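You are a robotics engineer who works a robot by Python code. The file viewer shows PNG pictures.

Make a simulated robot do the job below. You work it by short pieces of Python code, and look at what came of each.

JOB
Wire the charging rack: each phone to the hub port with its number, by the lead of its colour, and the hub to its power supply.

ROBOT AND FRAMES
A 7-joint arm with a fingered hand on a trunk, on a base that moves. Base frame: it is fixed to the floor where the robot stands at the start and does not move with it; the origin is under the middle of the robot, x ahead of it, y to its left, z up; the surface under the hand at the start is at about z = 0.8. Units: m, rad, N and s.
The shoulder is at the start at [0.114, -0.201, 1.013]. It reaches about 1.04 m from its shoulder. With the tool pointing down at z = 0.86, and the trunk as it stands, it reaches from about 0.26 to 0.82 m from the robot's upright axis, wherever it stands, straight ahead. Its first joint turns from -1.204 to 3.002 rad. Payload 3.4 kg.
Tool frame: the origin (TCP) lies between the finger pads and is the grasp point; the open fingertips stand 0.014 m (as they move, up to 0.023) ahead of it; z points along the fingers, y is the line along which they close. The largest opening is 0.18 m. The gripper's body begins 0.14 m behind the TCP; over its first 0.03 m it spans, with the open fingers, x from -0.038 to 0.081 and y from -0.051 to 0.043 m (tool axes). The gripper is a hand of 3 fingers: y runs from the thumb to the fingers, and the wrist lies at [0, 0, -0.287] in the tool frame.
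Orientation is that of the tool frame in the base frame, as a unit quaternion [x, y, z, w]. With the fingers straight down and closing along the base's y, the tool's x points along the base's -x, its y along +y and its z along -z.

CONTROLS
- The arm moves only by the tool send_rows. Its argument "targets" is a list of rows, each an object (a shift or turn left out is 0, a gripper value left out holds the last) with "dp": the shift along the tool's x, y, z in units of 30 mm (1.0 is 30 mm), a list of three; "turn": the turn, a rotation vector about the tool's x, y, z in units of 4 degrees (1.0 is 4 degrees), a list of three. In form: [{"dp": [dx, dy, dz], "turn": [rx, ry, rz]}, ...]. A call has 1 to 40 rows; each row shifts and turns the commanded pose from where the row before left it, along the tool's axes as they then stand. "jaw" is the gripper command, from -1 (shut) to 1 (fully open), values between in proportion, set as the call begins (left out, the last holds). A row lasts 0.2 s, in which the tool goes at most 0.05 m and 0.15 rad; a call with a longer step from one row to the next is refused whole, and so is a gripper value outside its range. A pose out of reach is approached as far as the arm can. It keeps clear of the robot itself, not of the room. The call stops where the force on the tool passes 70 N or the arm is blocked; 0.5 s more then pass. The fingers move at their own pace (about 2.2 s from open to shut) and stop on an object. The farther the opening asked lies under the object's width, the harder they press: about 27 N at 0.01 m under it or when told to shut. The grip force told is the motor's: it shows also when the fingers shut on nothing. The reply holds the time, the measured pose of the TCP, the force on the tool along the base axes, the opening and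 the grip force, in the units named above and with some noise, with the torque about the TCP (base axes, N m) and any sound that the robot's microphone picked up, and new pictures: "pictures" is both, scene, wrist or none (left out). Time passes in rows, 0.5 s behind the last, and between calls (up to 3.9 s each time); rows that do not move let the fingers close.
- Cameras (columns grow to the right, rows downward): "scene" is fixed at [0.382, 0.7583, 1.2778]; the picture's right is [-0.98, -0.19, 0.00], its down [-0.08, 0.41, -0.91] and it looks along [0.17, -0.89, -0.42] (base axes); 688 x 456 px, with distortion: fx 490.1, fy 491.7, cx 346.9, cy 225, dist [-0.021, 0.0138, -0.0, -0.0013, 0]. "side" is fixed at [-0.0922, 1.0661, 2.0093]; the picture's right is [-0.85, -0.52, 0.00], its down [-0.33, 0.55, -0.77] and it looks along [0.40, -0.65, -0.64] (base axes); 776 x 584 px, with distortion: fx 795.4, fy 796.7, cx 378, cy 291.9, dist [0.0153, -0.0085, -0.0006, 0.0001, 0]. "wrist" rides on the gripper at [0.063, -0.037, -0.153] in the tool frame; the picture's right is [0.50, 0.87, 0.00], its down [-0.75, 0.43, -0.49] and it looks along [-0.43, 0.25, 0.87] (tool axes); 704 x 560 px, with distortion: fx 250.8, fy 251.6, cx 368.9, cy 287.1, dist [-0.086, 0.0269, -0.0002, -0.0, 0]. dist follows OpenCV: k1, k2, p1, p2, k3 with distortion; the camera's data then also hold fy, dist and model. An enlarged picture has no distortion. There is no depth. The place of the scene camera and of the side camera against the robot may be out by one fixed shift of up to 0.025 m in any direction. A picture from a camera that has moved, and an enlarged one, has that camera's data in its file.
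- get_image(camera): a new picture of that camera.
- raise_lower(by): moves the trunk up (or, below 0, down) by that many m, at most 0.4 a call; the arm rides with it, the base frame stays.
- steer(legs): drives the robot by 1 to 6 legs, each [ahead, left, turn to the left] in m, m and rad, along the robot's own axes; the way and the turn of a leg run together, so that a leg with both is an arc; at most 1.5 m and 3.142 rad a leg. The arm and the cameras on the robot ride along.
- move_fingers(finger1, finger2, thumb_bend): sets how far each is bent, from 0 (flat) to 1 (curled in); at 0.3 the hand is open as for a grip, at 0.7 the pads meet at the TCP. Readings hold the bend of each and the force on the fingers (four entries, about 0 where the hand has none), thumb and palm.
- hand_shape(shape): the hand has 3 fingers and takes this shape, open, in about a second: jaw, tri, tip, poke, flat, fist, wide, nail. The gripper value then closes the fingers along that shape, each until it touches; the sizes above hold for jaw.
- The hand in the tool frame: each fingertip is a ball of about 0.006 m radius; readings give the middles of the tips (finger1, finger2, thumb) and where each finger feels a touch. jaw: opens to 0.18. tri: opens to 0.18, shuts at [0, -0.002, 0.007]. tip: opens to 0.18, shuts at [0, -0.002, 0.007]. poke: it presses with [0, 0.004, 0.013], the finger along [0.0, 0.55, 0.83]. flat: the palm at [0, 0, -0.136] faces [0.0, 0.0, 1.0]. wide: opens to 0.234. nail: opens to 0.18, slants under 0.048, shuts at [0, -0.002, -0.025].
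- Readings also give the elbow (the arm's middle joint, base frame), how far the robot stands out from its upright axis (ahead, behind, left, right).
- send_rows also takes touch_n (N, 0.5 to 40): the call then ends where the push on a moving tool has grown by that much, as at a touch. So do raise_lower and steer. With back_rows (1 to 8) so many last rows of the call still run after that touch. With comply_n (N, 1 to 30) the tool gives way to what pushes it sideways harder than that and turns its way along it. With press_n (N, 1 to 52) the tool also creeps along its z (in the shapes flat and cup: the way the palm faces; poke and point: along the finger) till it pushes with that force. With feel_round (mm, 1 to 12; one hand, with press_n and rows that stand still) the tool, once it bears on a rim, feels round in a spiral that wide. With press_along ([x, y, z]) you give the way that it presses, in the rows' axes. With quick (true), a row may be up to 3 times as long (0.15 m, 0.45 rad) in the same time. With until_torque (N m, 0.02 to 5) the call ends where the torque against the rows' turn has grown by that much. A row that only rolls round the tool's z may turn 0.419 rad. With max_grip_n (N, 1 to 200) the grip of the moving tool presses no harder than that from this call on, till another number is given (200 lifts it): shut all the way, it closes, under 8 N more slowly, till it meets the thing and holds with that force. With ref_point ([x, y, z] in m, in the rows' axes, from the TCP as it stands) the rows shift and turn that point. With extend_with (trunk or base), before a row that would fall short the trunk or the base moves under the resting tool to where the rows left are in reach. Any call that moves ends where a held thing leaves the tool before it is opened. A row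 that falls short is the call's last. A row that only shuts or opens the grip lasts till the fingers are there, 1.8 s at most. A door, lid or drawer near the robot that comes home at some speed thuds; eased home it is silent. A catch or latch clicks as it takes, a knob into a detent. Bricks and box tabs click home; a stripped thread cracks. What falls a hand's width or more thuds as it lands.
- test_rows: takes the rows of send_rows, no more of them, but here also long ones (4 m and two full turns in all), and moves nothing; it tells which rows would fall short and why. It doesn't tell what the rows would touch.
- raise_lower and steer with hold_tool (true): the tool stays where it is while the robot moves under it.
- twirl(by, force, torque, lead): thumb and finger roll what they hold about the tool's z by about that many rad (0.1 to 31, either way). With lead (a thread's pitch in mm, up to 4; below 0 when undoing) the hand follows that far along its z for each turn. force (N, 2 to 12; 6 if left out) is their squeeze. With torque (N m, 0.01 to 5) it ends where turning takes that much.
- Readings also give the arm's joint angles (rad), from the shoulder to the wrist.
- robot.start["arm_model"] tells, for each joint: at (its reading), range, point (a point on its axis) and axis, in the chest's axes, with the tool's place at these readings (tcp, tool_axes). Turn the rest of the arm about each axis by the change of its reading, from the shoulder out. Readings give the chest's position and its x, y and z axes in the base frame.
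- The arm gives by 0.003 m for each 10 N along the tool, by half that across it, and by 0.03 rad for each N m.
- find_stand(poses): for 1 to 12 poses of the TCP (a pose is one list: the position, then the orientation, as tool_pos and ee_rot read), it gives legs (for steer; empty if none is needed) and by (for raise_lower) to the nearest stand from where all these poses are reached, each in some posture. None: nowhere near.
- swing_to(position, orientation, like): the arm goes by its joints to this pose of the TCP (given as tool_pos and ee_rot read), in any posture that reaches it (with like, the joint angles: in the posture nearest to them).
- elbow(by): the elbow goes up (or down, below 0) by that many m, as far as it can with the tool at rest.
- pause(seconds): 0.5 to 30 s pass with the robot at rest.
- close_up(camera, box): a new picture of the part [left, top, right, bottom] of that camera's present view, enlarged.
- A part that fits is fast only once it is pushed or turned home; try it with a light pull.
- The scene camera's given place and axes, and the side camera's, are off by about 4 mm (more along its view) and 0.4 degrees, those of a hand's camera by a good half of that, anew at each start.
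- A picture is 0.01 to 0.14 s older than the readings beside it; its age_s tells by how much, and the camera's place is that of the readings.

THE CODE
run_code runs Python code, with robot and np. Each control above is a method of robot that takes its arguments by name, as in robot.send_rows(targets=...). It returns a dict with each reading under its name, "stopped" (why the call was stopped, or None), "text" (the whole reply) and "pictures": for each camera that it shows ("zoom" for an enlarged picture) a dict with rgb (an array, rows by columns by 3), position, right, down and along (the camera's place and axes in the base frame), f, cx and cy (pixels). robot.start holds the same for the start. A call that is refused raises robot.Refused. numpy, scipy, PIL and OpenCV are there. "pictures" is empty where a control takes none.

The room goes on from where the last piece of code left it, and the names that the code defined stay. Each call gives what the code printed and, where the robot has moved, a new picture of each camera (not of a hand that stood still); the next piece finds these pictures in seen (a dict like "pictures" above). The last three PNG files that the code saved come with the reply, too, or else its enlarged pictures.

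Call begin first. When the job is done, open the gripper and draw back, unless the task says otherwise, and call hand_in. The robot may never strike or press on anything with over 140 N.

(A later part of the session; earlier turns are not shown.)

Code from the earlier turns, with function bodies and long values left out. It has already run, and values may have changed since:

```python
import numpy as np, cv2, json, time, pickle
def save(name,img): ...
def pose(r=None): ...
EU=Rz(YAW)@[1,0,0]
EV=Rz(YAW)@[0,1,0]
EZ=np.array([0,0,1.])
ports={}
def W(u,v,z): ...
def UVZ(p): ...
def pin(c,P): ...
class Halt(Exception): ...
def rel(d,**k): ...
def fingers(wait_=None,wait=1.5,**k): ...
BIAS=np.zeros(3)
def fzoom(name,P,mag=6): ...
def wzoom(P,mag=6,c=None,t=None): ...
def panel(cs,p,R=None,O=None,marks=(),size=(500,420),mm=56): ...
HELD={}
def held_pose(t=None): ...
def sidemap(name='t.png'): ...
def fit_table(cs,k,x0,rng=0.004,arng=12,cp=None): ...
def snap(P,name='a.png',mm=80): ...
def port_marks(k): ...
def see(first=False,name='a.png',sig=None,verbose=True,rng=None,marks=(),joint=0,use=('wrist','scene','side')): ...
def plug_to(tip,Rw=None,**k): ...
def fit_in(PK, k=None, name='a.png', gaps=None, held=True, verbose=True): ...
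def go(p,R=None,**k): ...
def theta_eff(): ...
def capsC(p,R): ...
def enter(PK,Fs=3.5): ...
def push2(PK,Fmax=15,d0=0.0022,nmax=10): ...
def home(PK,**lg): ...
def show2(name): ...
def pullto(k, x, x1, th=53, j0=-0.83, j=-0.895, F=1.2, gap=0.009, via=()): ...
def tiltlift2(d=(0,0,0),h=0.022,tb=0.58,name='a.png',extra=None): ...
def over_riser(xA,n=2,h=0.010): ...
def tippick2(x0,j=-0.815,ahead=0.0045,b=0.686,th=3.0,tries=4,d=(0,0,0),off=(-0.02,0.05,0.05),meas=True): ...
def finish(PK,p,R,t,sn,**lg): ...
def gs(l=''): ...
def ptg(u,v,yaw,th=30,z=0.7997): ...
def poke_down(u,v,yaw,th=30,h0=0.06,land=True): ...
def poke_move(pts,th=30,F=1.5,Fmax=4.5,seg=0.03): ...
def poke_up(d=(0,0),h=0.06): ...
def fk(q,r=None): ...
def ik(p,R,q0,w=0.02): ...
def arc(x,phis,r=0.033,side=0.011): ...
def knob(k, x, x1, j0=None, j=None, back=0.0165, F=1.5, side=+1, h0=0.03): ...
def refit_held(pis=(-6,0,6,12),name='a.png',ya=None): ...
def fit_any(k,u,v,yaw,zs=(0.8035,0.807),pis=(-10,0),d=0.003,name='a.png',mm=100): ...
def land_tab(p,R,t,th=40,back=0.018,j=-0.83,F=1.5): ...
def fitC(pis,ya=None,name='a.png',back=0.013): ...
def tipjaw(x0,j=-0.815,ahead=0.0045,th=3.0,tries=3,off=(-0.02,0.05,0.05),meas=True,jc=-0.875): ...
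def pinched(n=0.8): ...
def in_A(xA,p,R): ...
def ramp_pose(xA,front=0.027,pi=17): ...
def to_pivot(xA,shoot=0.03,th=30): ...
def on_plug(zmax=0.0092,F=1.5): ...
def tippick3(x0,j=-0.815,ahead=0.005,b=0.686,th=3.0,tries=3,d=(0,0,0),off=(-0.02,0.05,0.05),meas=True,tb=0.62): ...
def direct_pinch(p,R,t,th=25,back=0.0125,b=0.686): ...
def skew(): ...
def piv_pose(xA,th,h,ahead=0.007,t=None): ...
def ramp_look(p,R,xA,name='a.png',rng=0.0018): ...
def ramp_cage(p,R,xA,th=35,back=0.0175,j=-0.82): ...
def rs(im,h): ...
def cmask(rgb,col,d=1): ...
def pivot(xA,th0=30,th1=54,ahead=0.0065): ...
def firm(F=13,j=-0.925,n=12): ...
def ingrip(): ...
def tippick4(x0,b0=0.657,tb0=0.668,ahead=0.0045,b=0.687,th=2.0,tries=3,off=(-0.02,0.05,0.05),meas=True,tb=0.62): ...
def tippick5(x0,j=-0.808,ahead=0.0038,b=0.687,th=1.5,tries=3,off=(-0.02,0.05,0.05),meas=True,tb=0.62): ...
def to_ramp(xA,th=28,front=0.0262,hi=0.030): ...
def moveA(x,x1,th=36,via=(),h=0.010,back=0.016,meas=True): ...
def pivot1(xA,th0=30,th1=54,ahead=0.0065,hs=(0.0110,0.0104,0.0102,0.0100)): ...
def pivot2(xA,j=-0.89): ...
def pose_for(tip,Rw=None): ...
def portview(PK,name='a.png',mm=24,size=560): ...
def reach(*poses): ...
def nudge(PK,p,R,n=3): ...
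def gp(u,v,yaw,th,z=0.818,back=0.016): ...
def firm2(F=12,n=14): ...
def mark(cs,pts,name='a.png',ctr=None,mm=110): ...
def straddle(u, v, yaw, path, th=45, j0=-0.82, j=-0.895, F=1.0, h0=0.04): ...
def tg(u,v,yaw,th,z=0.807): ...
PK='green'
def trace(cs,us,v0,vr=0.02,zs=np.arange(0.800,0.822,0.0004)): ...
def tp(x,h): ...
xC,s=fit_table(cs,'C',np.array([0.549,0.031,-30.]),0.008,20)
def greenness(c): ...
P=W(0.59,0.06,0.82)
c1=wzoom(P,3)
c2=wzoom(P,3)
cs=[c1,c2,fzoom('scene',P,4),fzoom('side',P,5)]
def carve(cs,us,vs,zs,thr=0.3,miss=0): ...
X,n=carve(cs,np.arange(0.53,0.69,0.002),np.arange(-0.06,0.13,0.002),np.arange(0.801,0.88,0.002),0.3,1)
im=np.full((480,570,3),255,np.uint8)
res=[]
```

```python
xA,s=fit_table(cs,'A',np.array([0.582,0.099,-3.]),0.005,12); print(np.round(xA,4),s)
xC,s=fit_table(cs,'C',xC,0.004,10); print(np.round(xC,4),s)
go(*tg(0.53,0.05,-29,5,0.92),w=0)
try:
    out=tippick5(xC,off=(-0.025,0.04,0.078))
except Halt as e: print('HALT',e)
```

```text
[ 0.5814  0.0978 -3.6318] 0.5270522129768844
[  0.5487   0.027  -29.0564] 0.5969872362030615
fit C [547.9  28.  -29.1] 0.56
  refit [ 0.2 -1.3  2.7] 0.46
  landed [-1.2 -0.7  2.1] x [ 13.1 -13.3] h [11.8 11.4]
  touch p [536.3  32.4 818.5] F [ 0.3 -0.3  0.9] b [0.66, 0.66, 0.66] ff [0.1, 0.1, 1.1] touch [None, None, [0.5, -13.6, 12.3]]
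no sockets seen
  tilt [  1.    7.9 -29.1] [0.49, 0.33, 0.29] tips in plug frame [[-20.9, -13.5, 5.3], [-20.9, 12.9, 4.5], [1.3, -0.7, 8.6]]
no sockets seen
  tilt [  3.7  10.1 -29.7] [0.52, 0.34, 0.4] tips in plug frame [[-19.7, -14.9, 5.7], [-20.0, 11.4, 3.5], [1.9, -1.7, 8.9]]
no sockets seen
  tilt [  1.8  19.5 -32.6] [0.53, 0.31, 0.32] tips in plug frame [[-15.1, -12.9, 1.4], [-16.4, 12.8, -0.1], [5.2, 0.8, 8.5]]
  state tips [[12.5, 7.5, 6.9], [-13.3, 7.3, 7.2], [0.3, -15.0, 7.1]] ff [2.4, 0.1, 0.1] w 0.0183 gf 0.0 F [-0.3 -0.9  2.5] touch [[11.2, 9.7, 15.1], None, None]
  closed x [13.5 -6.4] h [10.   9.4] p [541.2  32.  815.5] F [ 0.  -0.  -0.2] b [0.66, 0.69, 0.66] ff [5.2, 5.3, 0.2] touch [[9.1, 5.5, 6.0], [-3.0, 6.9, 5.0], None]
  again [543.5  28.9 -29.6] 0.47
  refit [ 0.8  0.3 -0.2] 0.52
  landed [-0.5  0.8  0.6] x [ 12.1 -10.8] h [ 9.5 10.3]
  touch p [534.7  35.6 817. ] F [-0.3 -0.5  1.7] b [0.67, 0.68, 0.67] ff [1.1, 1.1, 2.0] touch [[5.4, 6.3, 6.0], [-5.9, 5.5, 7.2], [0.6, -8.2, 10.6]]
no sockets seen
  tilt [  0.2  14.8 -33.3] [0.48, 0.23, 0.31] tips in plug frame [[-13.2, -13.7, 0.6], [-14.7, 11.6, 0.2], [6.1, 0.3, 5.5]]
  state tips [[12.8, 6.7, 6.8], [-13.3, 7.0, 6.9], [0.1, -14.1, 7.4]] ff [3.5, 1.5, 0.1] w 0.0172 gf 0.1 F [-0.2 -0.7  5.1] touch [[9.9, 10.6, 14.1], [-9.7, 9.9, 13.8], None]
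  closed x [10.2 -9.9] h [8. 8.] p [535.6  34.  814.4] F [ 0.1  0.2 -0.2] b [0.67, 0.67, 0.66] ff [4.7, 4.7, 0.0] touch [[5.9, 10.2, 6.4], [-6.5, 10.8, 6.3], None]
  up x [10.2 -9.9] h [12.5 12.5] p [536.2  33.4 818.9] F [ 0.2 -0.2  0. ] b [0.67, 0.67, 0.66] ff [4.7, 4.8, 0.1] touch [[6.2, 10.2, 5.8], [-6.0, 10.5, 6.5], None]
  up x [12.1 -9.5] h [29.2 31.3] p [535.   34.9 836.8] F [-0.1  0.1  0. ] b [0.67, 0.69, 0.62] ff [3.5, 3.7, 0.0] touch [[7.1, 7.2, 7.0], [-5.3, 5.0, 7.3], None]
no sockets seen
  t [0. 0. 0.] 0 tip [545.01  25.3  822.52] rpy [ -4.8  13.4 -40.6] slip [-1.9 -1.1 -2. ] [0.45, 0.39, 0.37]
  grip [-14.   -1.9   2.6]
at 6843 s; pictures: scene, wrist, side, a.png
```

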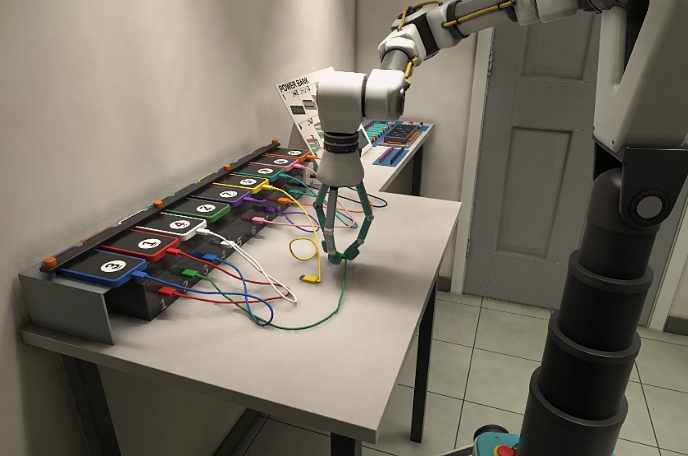

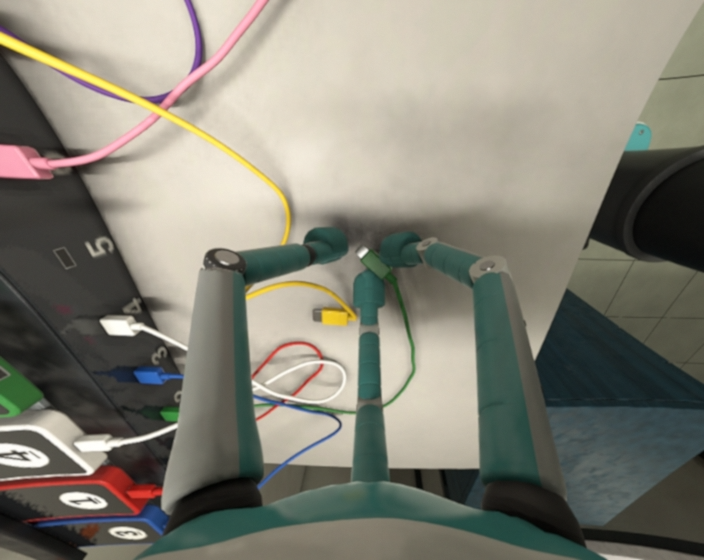

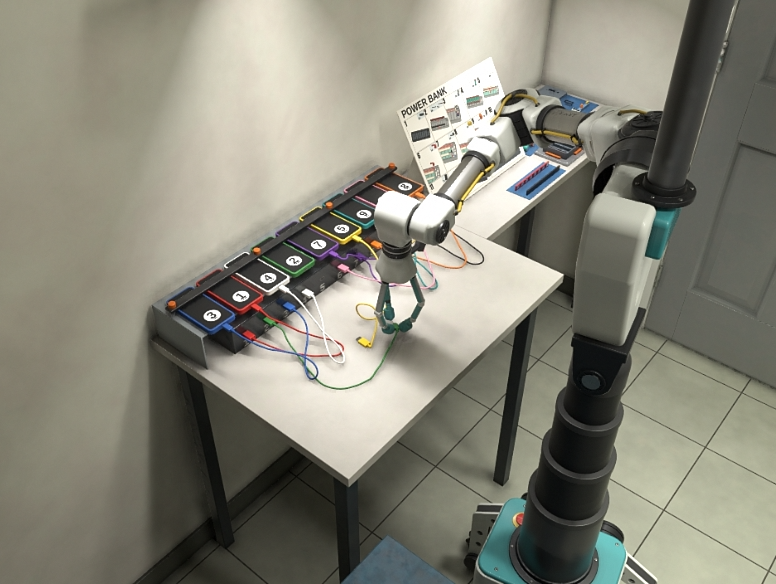

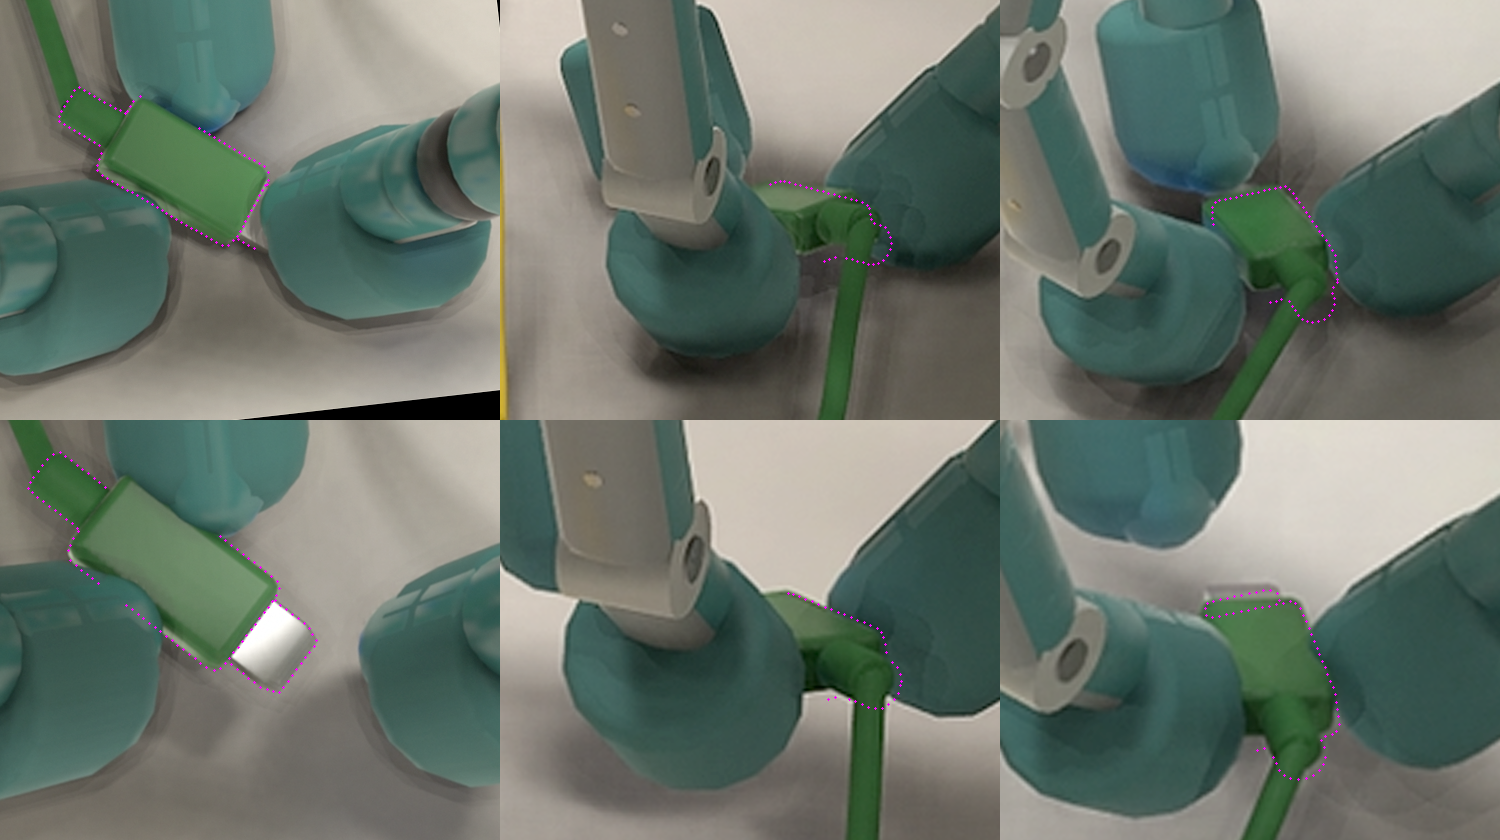

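```python
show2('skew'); print(skew())
rel([-0.008,0,0.04],step=0.005,w=0); pinched()
pg,Rg=piv_pose(xA,20,0.068); go(pg-0.02*EU,Rg,step=0.006,w=0); pinched()
pg,Rg=piv_pose(xA,30,0.06); go(pg,Rg,step=0.006,w=0); pinched()
xA=to_pivot(xA,shoot=0)
```

```text
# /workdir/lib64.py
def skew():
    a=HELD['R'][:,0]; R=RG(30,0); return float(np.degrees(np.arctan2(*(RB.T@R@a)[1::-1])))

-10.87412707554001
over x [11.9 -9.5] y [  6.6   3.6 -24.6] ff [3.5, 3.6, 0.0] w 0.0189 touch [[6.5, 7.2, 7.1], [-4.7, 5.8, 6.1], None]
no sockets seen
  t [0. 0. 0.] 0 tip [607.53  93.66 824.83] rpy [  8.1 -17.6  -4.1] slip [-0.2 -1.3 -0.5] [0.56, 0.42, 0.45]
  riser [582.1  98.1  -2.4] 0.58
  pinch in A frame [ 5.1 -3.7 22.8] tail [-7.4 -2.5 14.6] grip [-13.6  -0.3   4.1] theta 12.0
at 6853 s; pictures: scene, wrist, side, a.png
```

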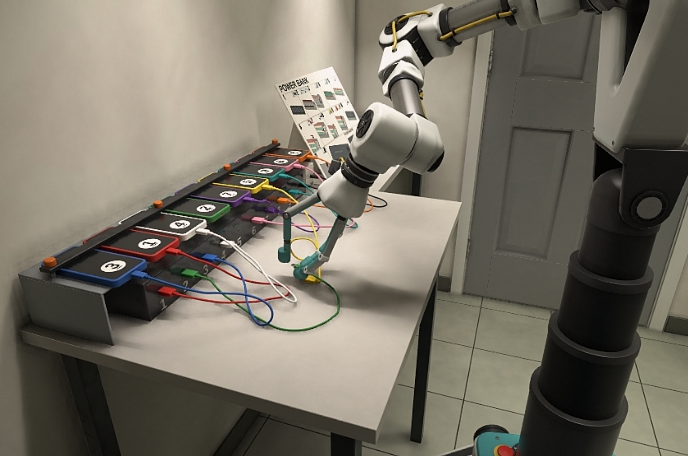

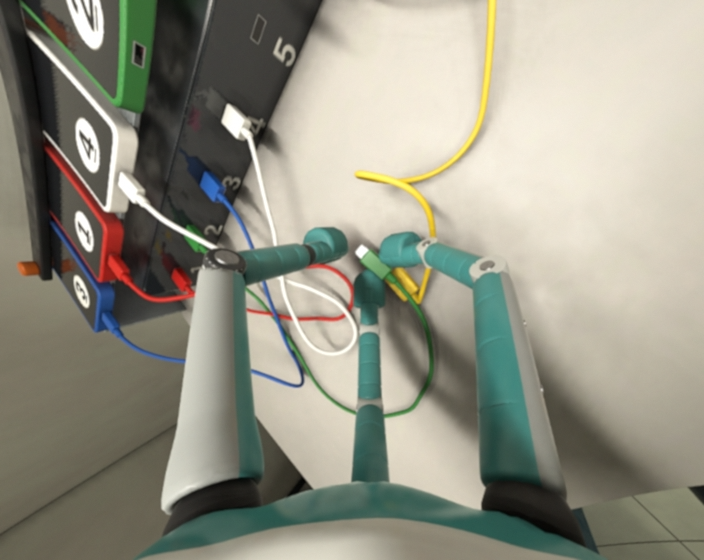

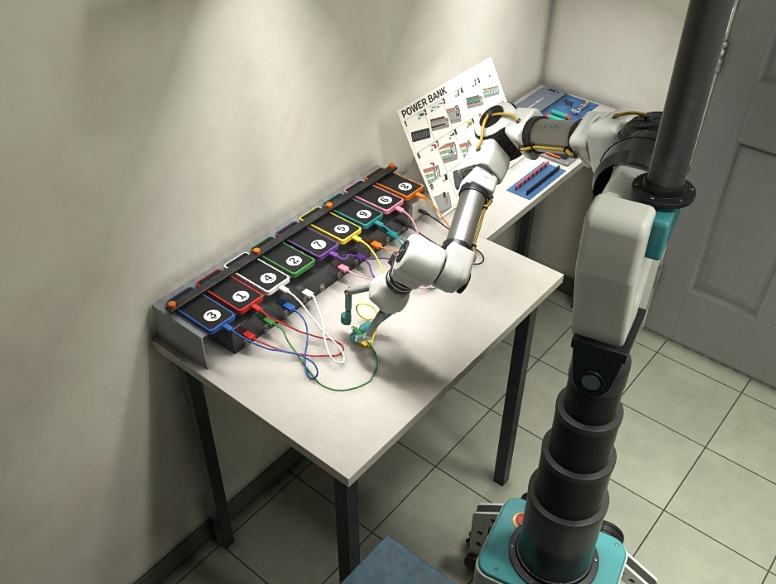

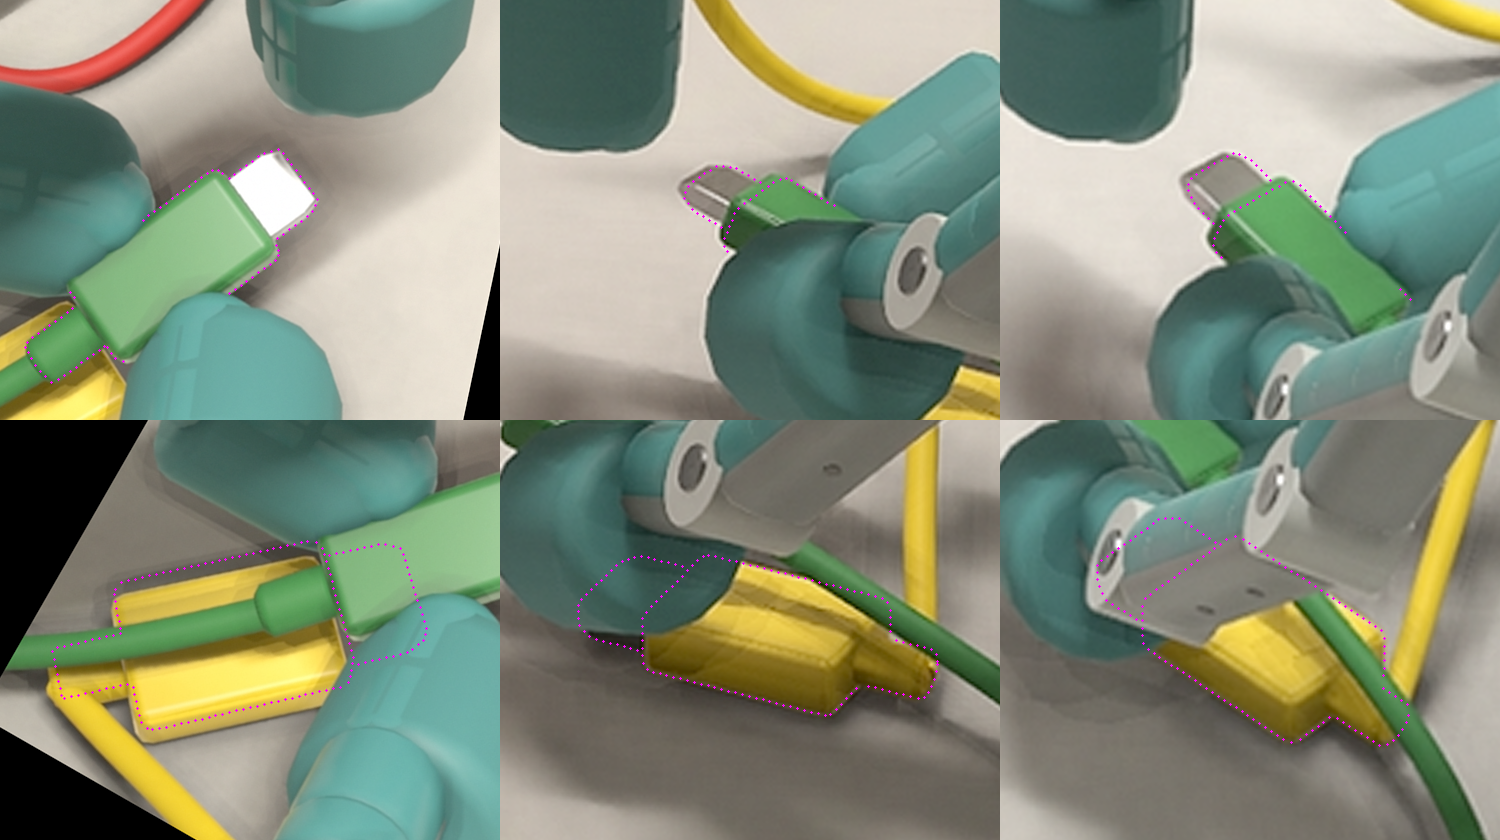

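```python
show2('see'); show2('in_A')
cs=HELD['cs']; p,R=held_pose(HELD['t'])
x1,s1=fit_table(cs[1:],'A',xA,0.003,5,cp=capsC(p,R)); x2,s2=fit_table(cs[:1],'A',xA,0.003,5,cp=capsC(p,R)); print(np.round(x1,4),s1,np.round(x2,4),s2,BIAS)
save('a.png',HELD['img'])
```

```text
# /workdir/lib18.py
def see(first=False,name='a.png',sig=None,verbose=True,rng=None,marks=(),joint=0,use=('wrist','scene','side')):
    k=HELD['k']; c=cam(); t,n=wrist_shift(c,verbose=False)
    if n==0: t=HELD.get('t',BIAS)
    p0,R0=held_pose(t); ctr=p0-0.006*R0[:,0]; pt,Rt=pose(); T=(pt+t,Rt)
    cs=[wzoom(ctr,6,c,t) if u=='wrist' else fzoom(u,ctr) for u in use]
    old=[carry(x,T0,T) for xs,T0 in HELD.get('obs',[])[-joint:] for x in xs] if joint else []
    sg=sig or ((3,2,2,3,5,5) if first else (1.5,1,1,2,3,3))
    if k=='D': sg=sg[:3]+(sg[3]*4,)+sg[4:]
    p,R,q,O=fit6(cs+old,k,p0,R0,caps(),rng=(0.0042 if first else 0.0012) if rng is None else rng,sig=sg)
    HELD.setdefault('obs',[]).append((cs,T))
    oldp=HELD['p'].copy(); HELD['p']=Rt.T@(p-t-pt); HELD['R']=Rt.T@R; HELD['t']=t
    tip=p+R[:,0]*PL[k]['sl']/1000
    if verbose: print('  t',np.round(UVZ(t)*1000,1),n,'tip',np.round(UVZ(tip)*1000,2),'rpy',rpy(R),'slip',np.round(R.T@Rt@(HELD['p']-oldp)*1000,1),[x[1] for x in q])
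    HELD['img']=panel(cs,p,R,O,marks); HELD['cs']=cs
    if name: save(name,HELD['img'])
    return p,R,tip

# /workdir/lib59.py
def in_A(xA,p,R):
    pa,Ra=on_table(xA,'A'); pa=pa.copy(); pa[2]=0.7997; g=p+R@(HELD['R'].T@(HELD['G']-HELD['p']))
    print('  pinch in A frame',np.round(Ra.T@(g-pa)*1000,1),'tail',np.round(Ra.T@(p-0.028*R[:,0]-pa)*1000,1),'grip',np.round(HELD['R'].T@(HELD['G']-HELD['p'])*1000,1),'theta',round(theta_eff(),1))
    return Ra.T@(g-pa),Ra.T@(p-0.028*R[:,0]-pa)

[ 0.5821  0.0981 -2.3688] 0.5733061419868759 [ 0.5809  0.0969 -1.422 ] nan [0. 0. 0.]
at 6853 s; pictures: a.png
```

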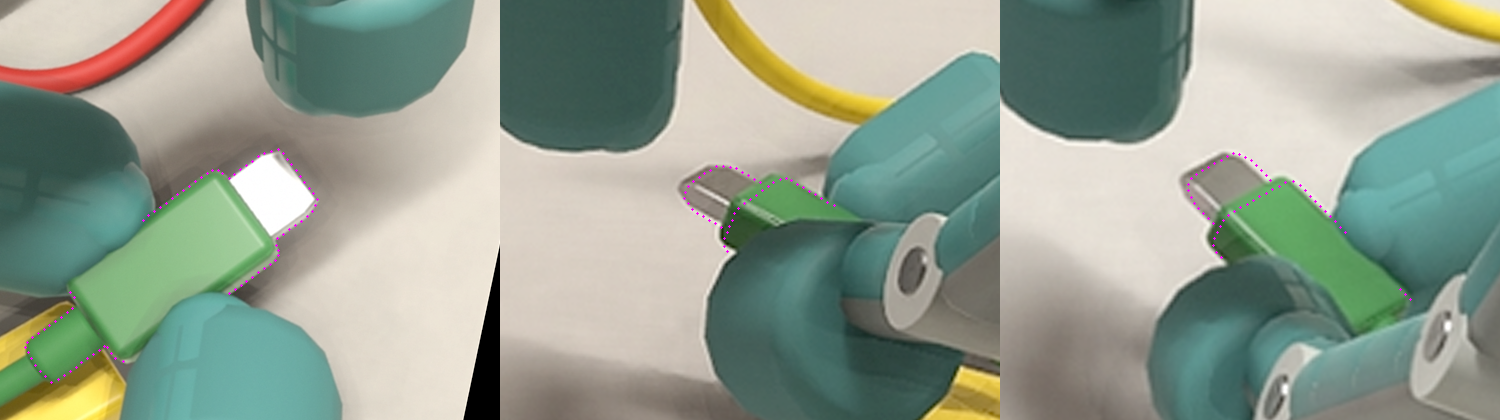

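```python
HELD['t']=0.001*EU+0.0016*EV
p,R,tip=see(True,None,rng=0.003,sig=(3,3,3,5,8,6)); in_A(xA,p,R)
p,R,tip=see(True,None,rng=0.002,sig=(3,3,3,5,8,6)); in_A(xA,p,R); print(HELD['G'])
save('a.png',HELD['img'])
```

```text
no sockets seen
  t [1.  1.6 0. ] 0 tip [608.07  94.8  825.71] rpy [ 13.5 -15.3  -3.3] slip [-0.2 -0.3  1.3] [0.52, 0.62, 0.66]
  pinch in A frame [ 6.  -2.  22.8] tail [-7.3 -1.7 16.9] grip [-13.6   0.4   2.2] theta 14.4
no sockets seen
  t [1.  1.6 0. ] 0 tip [608.05  94.8  825.69] rpy [ 13.9 -15.2  -3.2] slip [-0. -0. -0.] [0.53, 0.63, 0.66]
  pinch in A frame [ 6.  -2.  22.8] tail [-7.4 -1.7 16.9] grip [-13.5   0.4   2.1] theta 14.6
[0.0013 0.0062 0.0067]
at 6853 s; pictures: a.png
```

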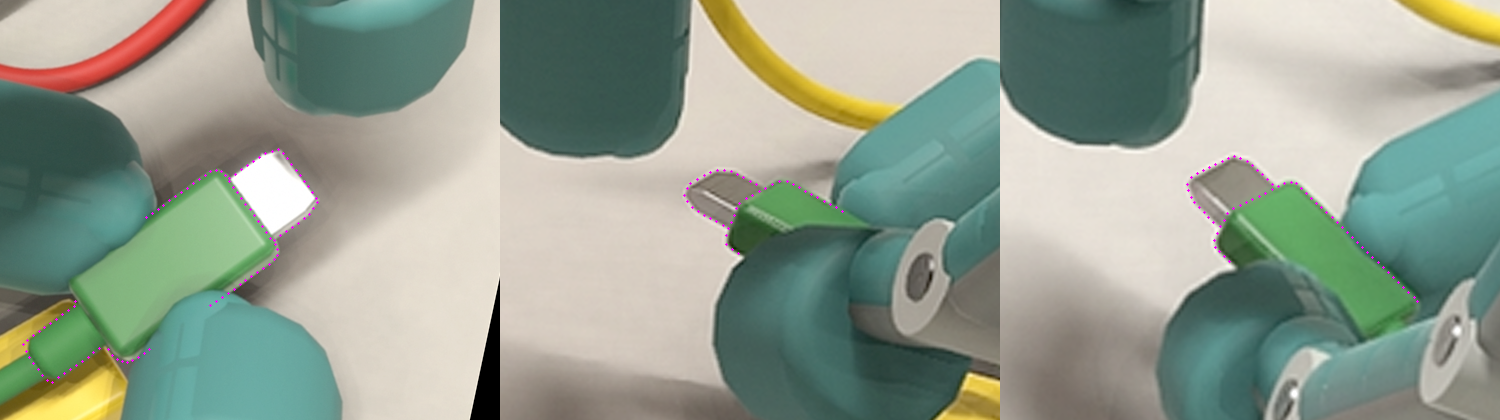

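```python
try:
    p,R=pivot1(xA,hs=(0.0110,0.0102,0.0098,0.0094))
except Halt as e:
    print('HALT',e); snap(W(xA[0],xA[1],0.81))
```

```text
lean x [ 10.7 -10.1] h [12.8 12.4] p [588.   98.  821.4] F [-0.2  0.2 -0.3] b [0.68, 0.67, 0.62] ff [3.2, 3.2, 0.1] touch [[5.8, 5.5, 7.2], [-6.0, 6.3, 7.5], None]
  lean x [ 10.8 -10.3] h [ 9.5 11.6] p [587.8  97.8 819.5] F [-0.   0.2  0.5] b [0.67, 0.68, 0.62] ff [3.4, 3.2, 0.1] touch [[7.1, 4.7, 7.7], [-5.0, 5.4, 6.4], None]
  lean x [ 10.8 -10.3] h [10.3 12.6] p [585.5  98.  820.2] F [-0.   0.1 -0.2] b [0.67, 0.68, 0.62] ff [3.2, 3.3, 0.0] touch [[6.9, 5.4, 7.5], [-6.1, 4.4, 7.3], None]
  lean x [ 10.8 -10.3] h [11.2 13.4] p [583.4  96.7 820.6] F [-0.1 -0.2 -0.2] b [0.67, 0.68, 0.62] ff [3.3, 3.2, 0.1] touch [[6.9, 4.3, 8.3], [-6.0, 5.0, 7.3], None]
  t [1.  0.3 0.3] 2 tip [608.61  98.83 811.07] rpy [12.3 -1.   2.3] slip [ 0.8  3.1 -0. ] [0.44, 0.59, 0.59]
  pinch in A frame [ 4.4 -2.  12.3] tail [-8.1 -1.1 10.7] grip [-15.6  -1.7   1.7] theta 53.2
at 6861 s; pictures: scene, wrist, side, a.png
```

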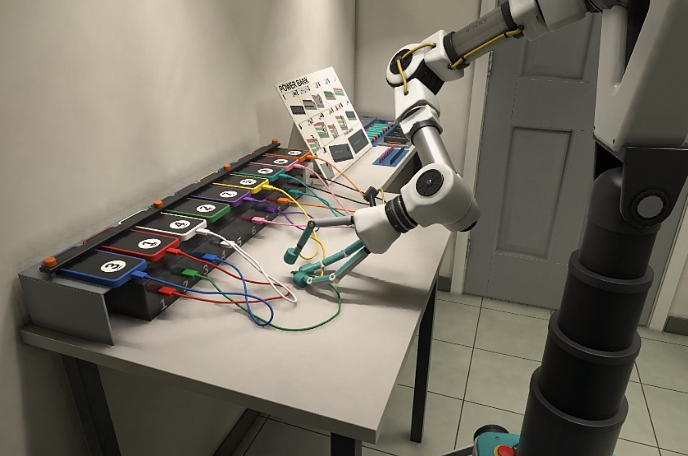

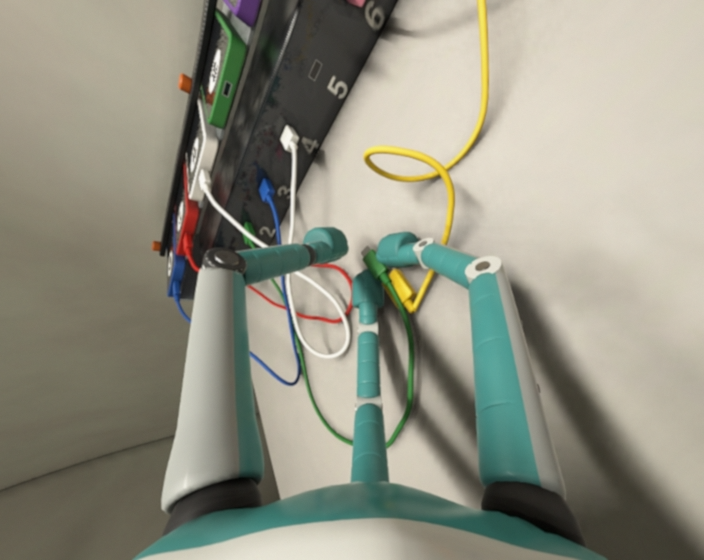

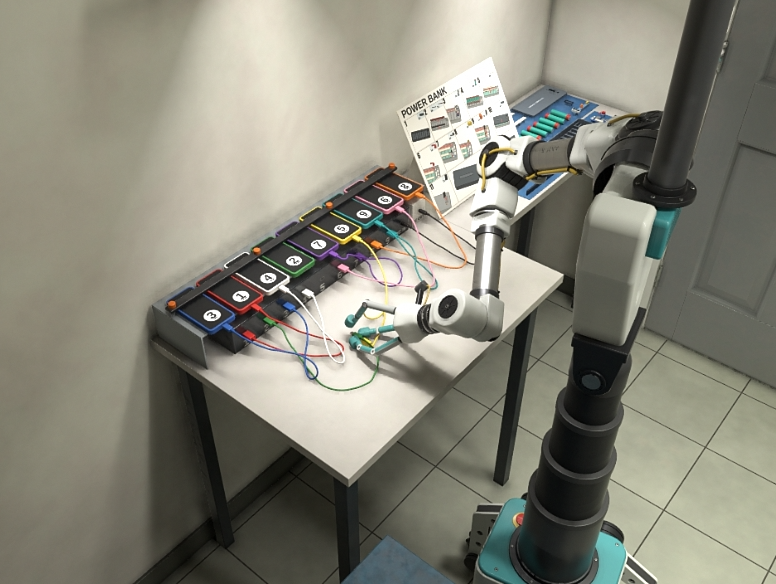

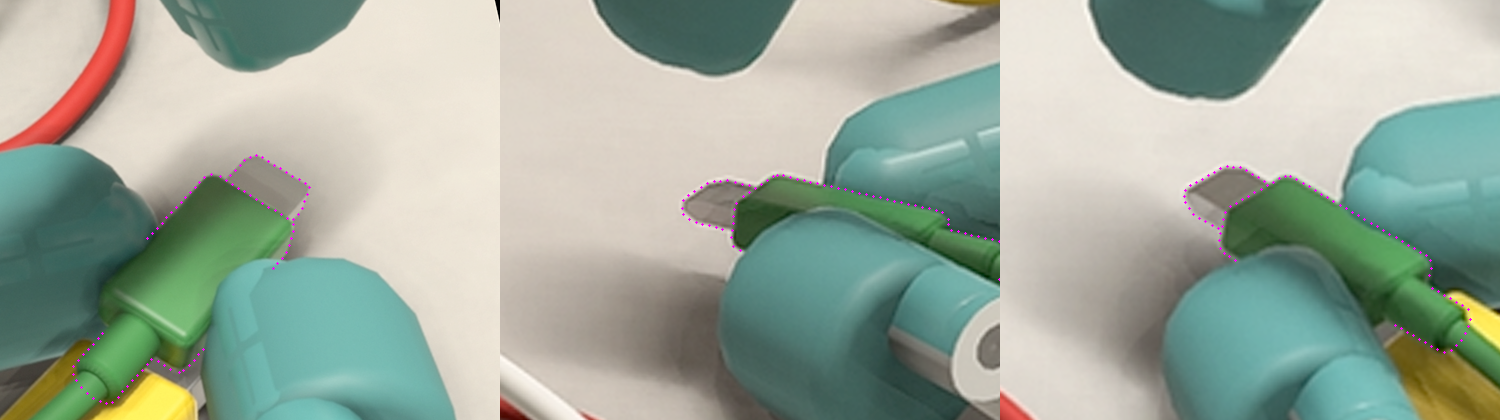

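```python
try:
    fingers(thumb_bend=0.662,wait=0.5); pinched()
    p,R=pivot2(xA)
    ok=firm2()
    p,R,tip=see(True,None,rng=0.002,sig=(2,2,2,6,8,6)); in_A(xA,p,R); save('a.png',HELD['img'])
except Halt as e:
    print('HALT',e); snap(W(xA[0],xA[1],0.81))
```

```text
jaw x [ 10.3 -10.3] y [  6.5   5.1 -11.8] ff [2.5, 2.5, 0.0] w 0.0096 touch [[5.6, 4.8, 8.1], [-6.2, 6.0, 7.0], None]
  t [0.9 0.4 0.3] 2 tip [607.92  99.41 808.29] rpy [2.6 6.1 3.9] slip [-0.4  0.3 -2. ] [0.43, 0.57, 0.56]
  pinch in A frame [ 4.9 -0.5 11.9] tail [-8.5 -1.4 12.3] grip [-14.6  -0.5   1.1] theta 60.4
  -0.925 x [ 11.1 -11.3] y [  6.4   7.1 -10.9] ff [2.1, 2.3, 0.1] w 0.0071 touch [[6.0, 5.0, 8.0], [-5.8, 7.9, 8.3], None]
  firm after 8 s x [10.8 -8.4] y [  5.    4.5 -10.9] ff [12.3, 12.3, 0.0] w 0.0069 touch [[6.2, 5.0, 7.9], [-5.9, 4.6, 7.4], None]
  t [1.  0.3 0.3] 2 tip [608.25 100.33 808.66] rpy [2.5 5.6 5.9] slip [0.3 0.8 0.3] [0.38, 0.54, 0.5]
  pinch in A frame [ 5.  -0.6 11.9] tail [-8.1 -1.7 12.4] grip [-14.9  -0.8   0.9] theta 59.8
at 6874 s; pictures: scene, wrist, side, a.png
```

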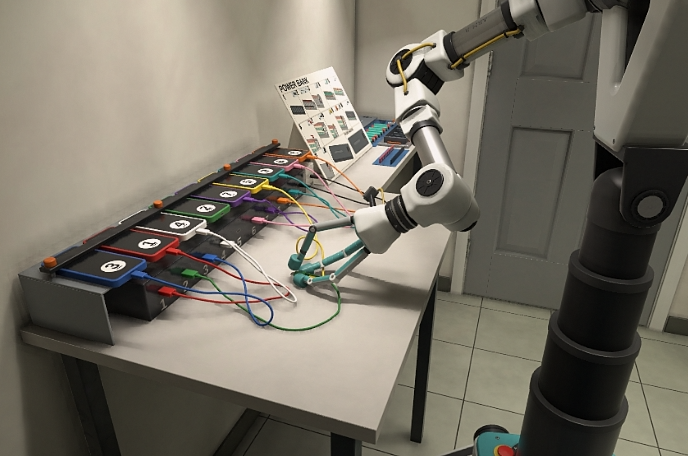

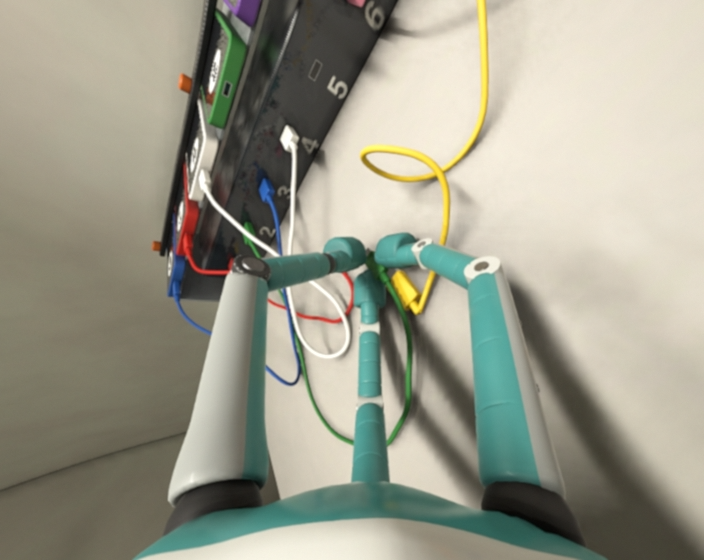

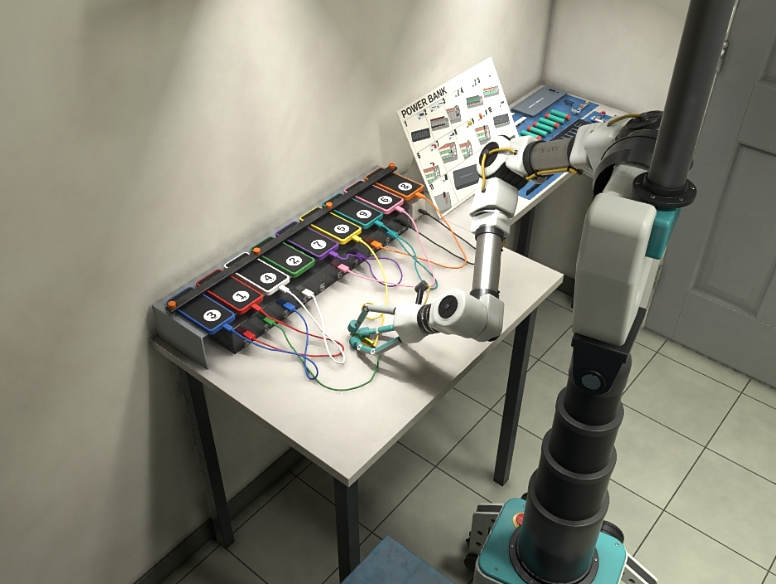

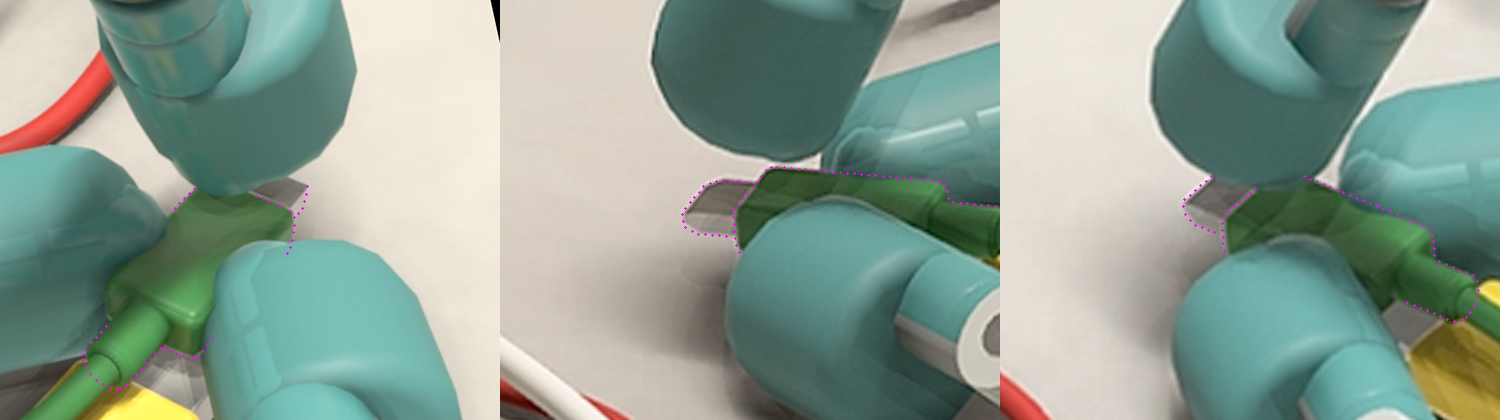

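```python
try:
    rel([0,0,0.012],step=0.003,w=0,lrn=False); rel([0,0,0.075],step=0.008,w=0); pinched()
    print(PK,np.round(UVZ(ports[PK]),4))
    plug_to(ports[PK]-0.08*EU+0.003*EZ,step=0.008,w=0); pinched()
    plug_to(ports[PK]-0.035*EU,step=0.006); gs('front')
    p,R,tip=see(True,marks=[port_marks(PK)],sig=(2,2,2,4,6,5),rng=0.003); print(theta_eff())
except Halt as e:
    print('HALT',e); snap(pose()[0])
```

```text
green [0.7587 0.0772 0.8973]
front x [ 9.3 -8.4] y [  4.9   4.5 -10.9] ff [19.5, 19.5, 0.0] w 0.0066 touch [[6.2, 4.3, 6.7], [-5.9, 4.7, 7.7], None]
  t [0.4 1.1 0.4] 1 tip [724.26  76.45 897.99] rpy [-1.3 -1.9  0.7] slip [-1.3  0.1  0.7] [0.4, 0.46, 0.44]
57.92492034146633
at 6883 s; pictures: scene, wrist, side, a.png
```

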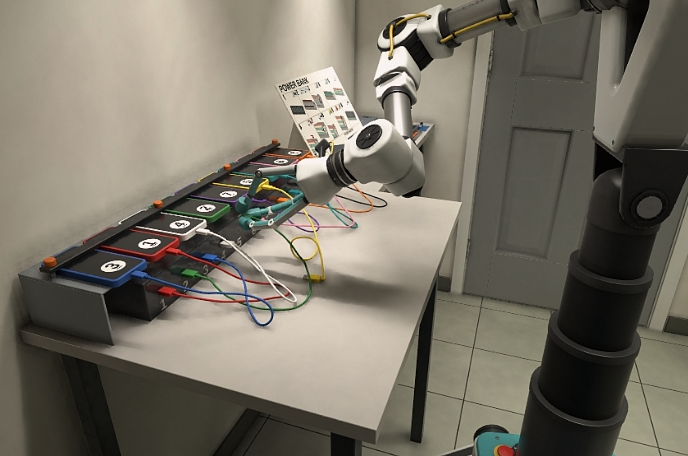

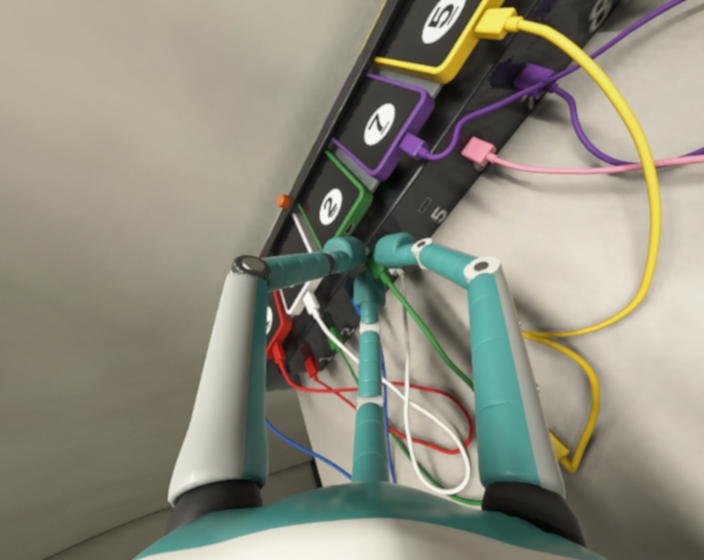

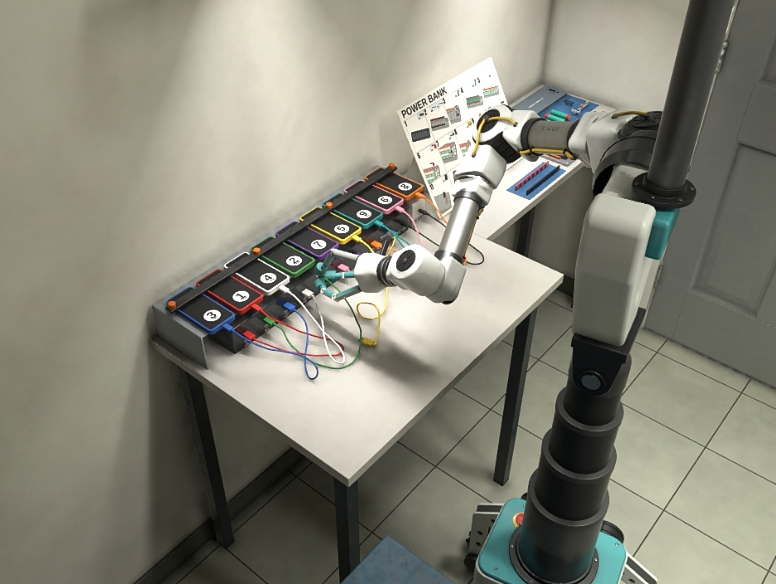

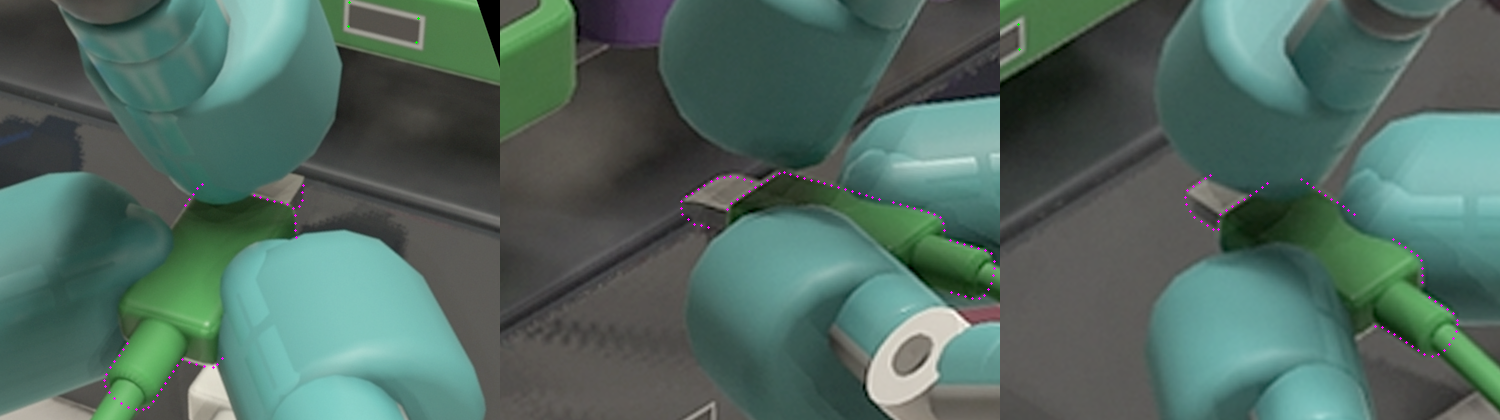

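```python
try:
    p,R,t=enter(PK,Fs=3.0)
except Halt as e:
    print('HALT',e); snap(ports[PK])
```

```text
t [1.1 1.7 0.9] 1 tip [747.39  76.91 897.42] rpy [-0.2 -0.  -0.7] slip [-0.6 -1.6 -0.6] [0.39, 0.45, 0.44]
  approach [-4.17 -0.33 -0.1 ] tries 3
  t [1.8 0.2 1.2] 1 tip [755.4   77.64 896.85] rpy [-0.4  0.6  0.5] slip [ 0.2  2.2 -0.6] [0.43, 0.43, 0.41]
  before [-3.29  0.44 -0.45]
  creep [(-3.1, 1.5, 0.4, 0.2), (-1.8, 1.4, 0.1, -0.1), (1.2, 0.6, -0.5, -1.4), (1.2, 0.5, -0.5, -1.1), (0.5, -0.7, 0.0, -2.7), (2.3, 0.3, -0.5, -3.4)]
  crept p [736.2  76.2 906.9] F [-3.4  0.2 -0.6] b [0.68, 0.68, 0.69] ff [22.0, 21.8, 0.0] touch [[5.5, 5.3, 7.2], [-6.5, 5.2, 7.5], None]
  in green front [-5.48 -0.4  -0.12] rpy [-0.   0.5  0. ] [0.42, 0.43, 0.42] t [0.4 1.2 0.4]
at 6896 s; pictures: scene, wrist, side, a.png
```

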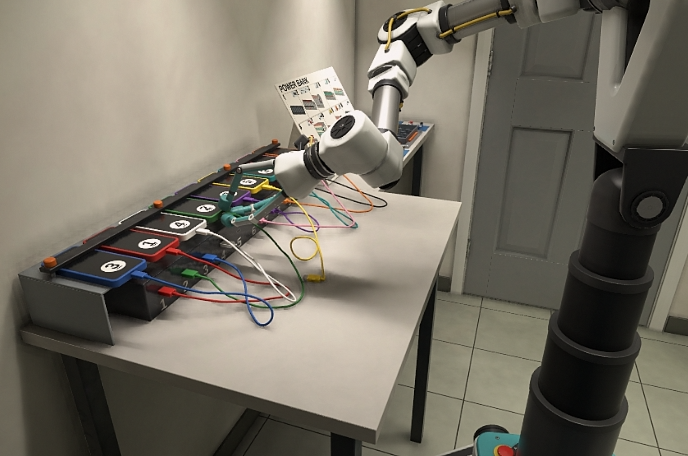

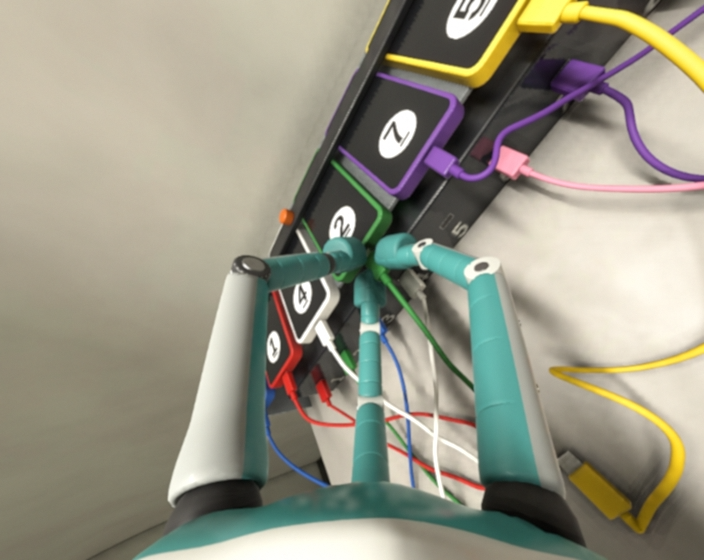

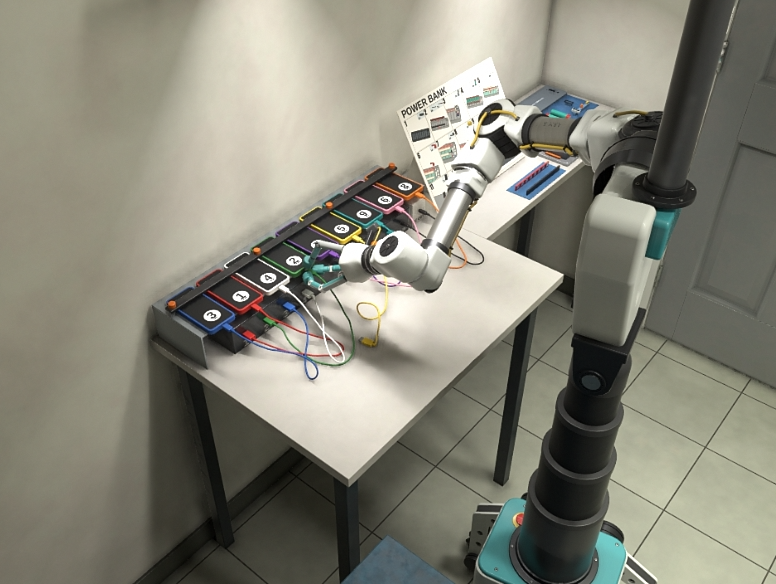

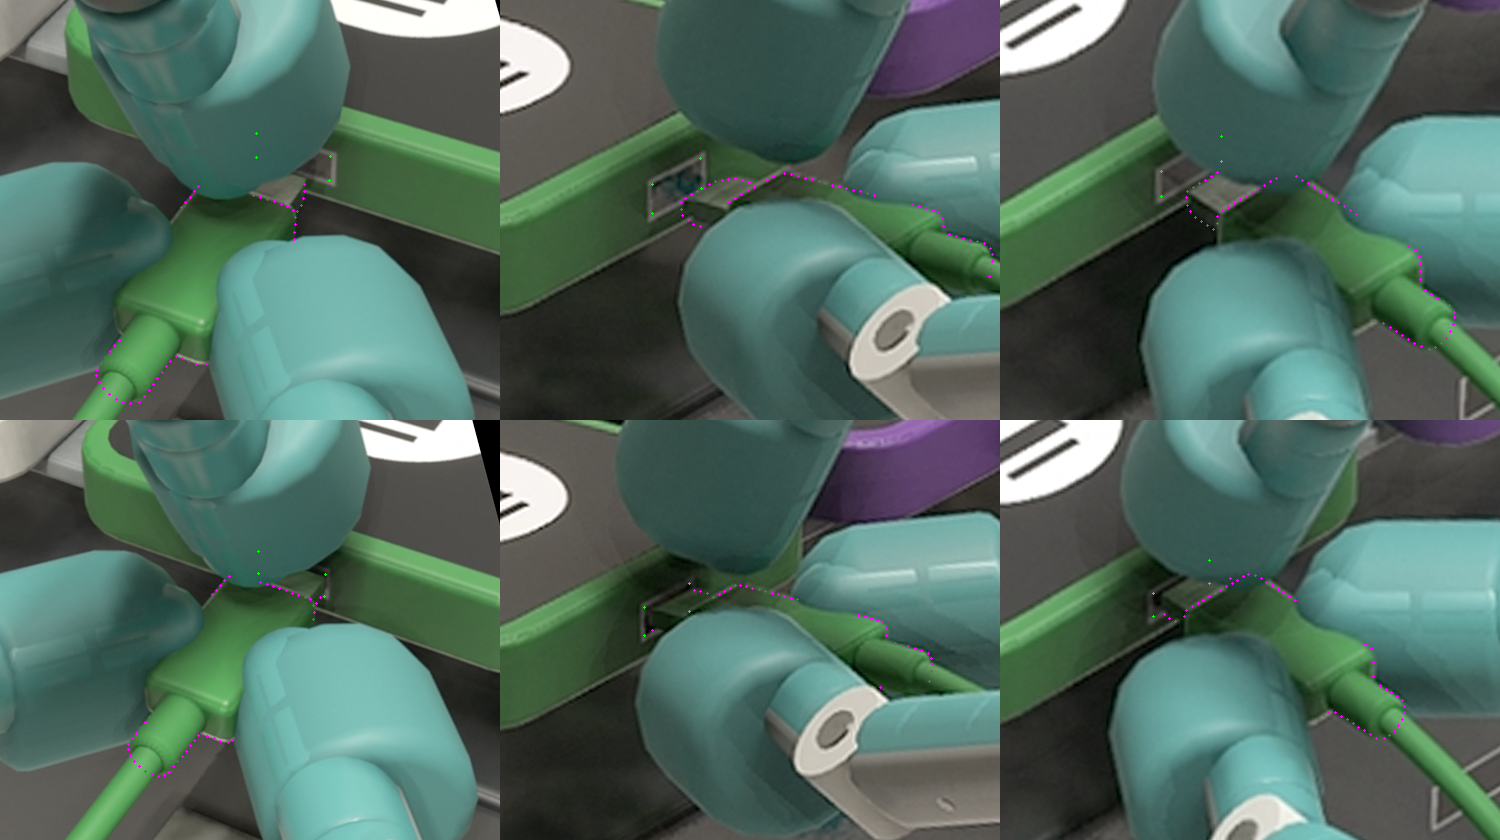

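```python
try:
    print(push2(PK,Fmax=14)); out=fit_in(PK)
except Halt as e:
    print('HALT',e); snap(ports[PK])
```

```text
!! heard: snap
  push [(-5.4, -6.1, 0.0), (-4.7, -7.8, 0.0), (-2.3, -11.1, 0.0), (-0.9, -7.9, 0.1), (1.5, -12.3, 0.0)] SNAP
  end p [743.3  76.2 906.2] F [-11.7  -1.    0.7] b [0.68, 0.68, 0.69] ff [23.6, 22.3, 0.0] touch [[6.0, 5.1, 7.2], [-5.7, 5.3, 6.9], None]
True
  in green front [0.26 0.26 0.07] rpy [-0.1 -0.5 -0.4] [0.46, 0.51, 0.5] t [0.6 1.  0.5]
at 6900 s; pictures: scene, wrist, side, a.png
```

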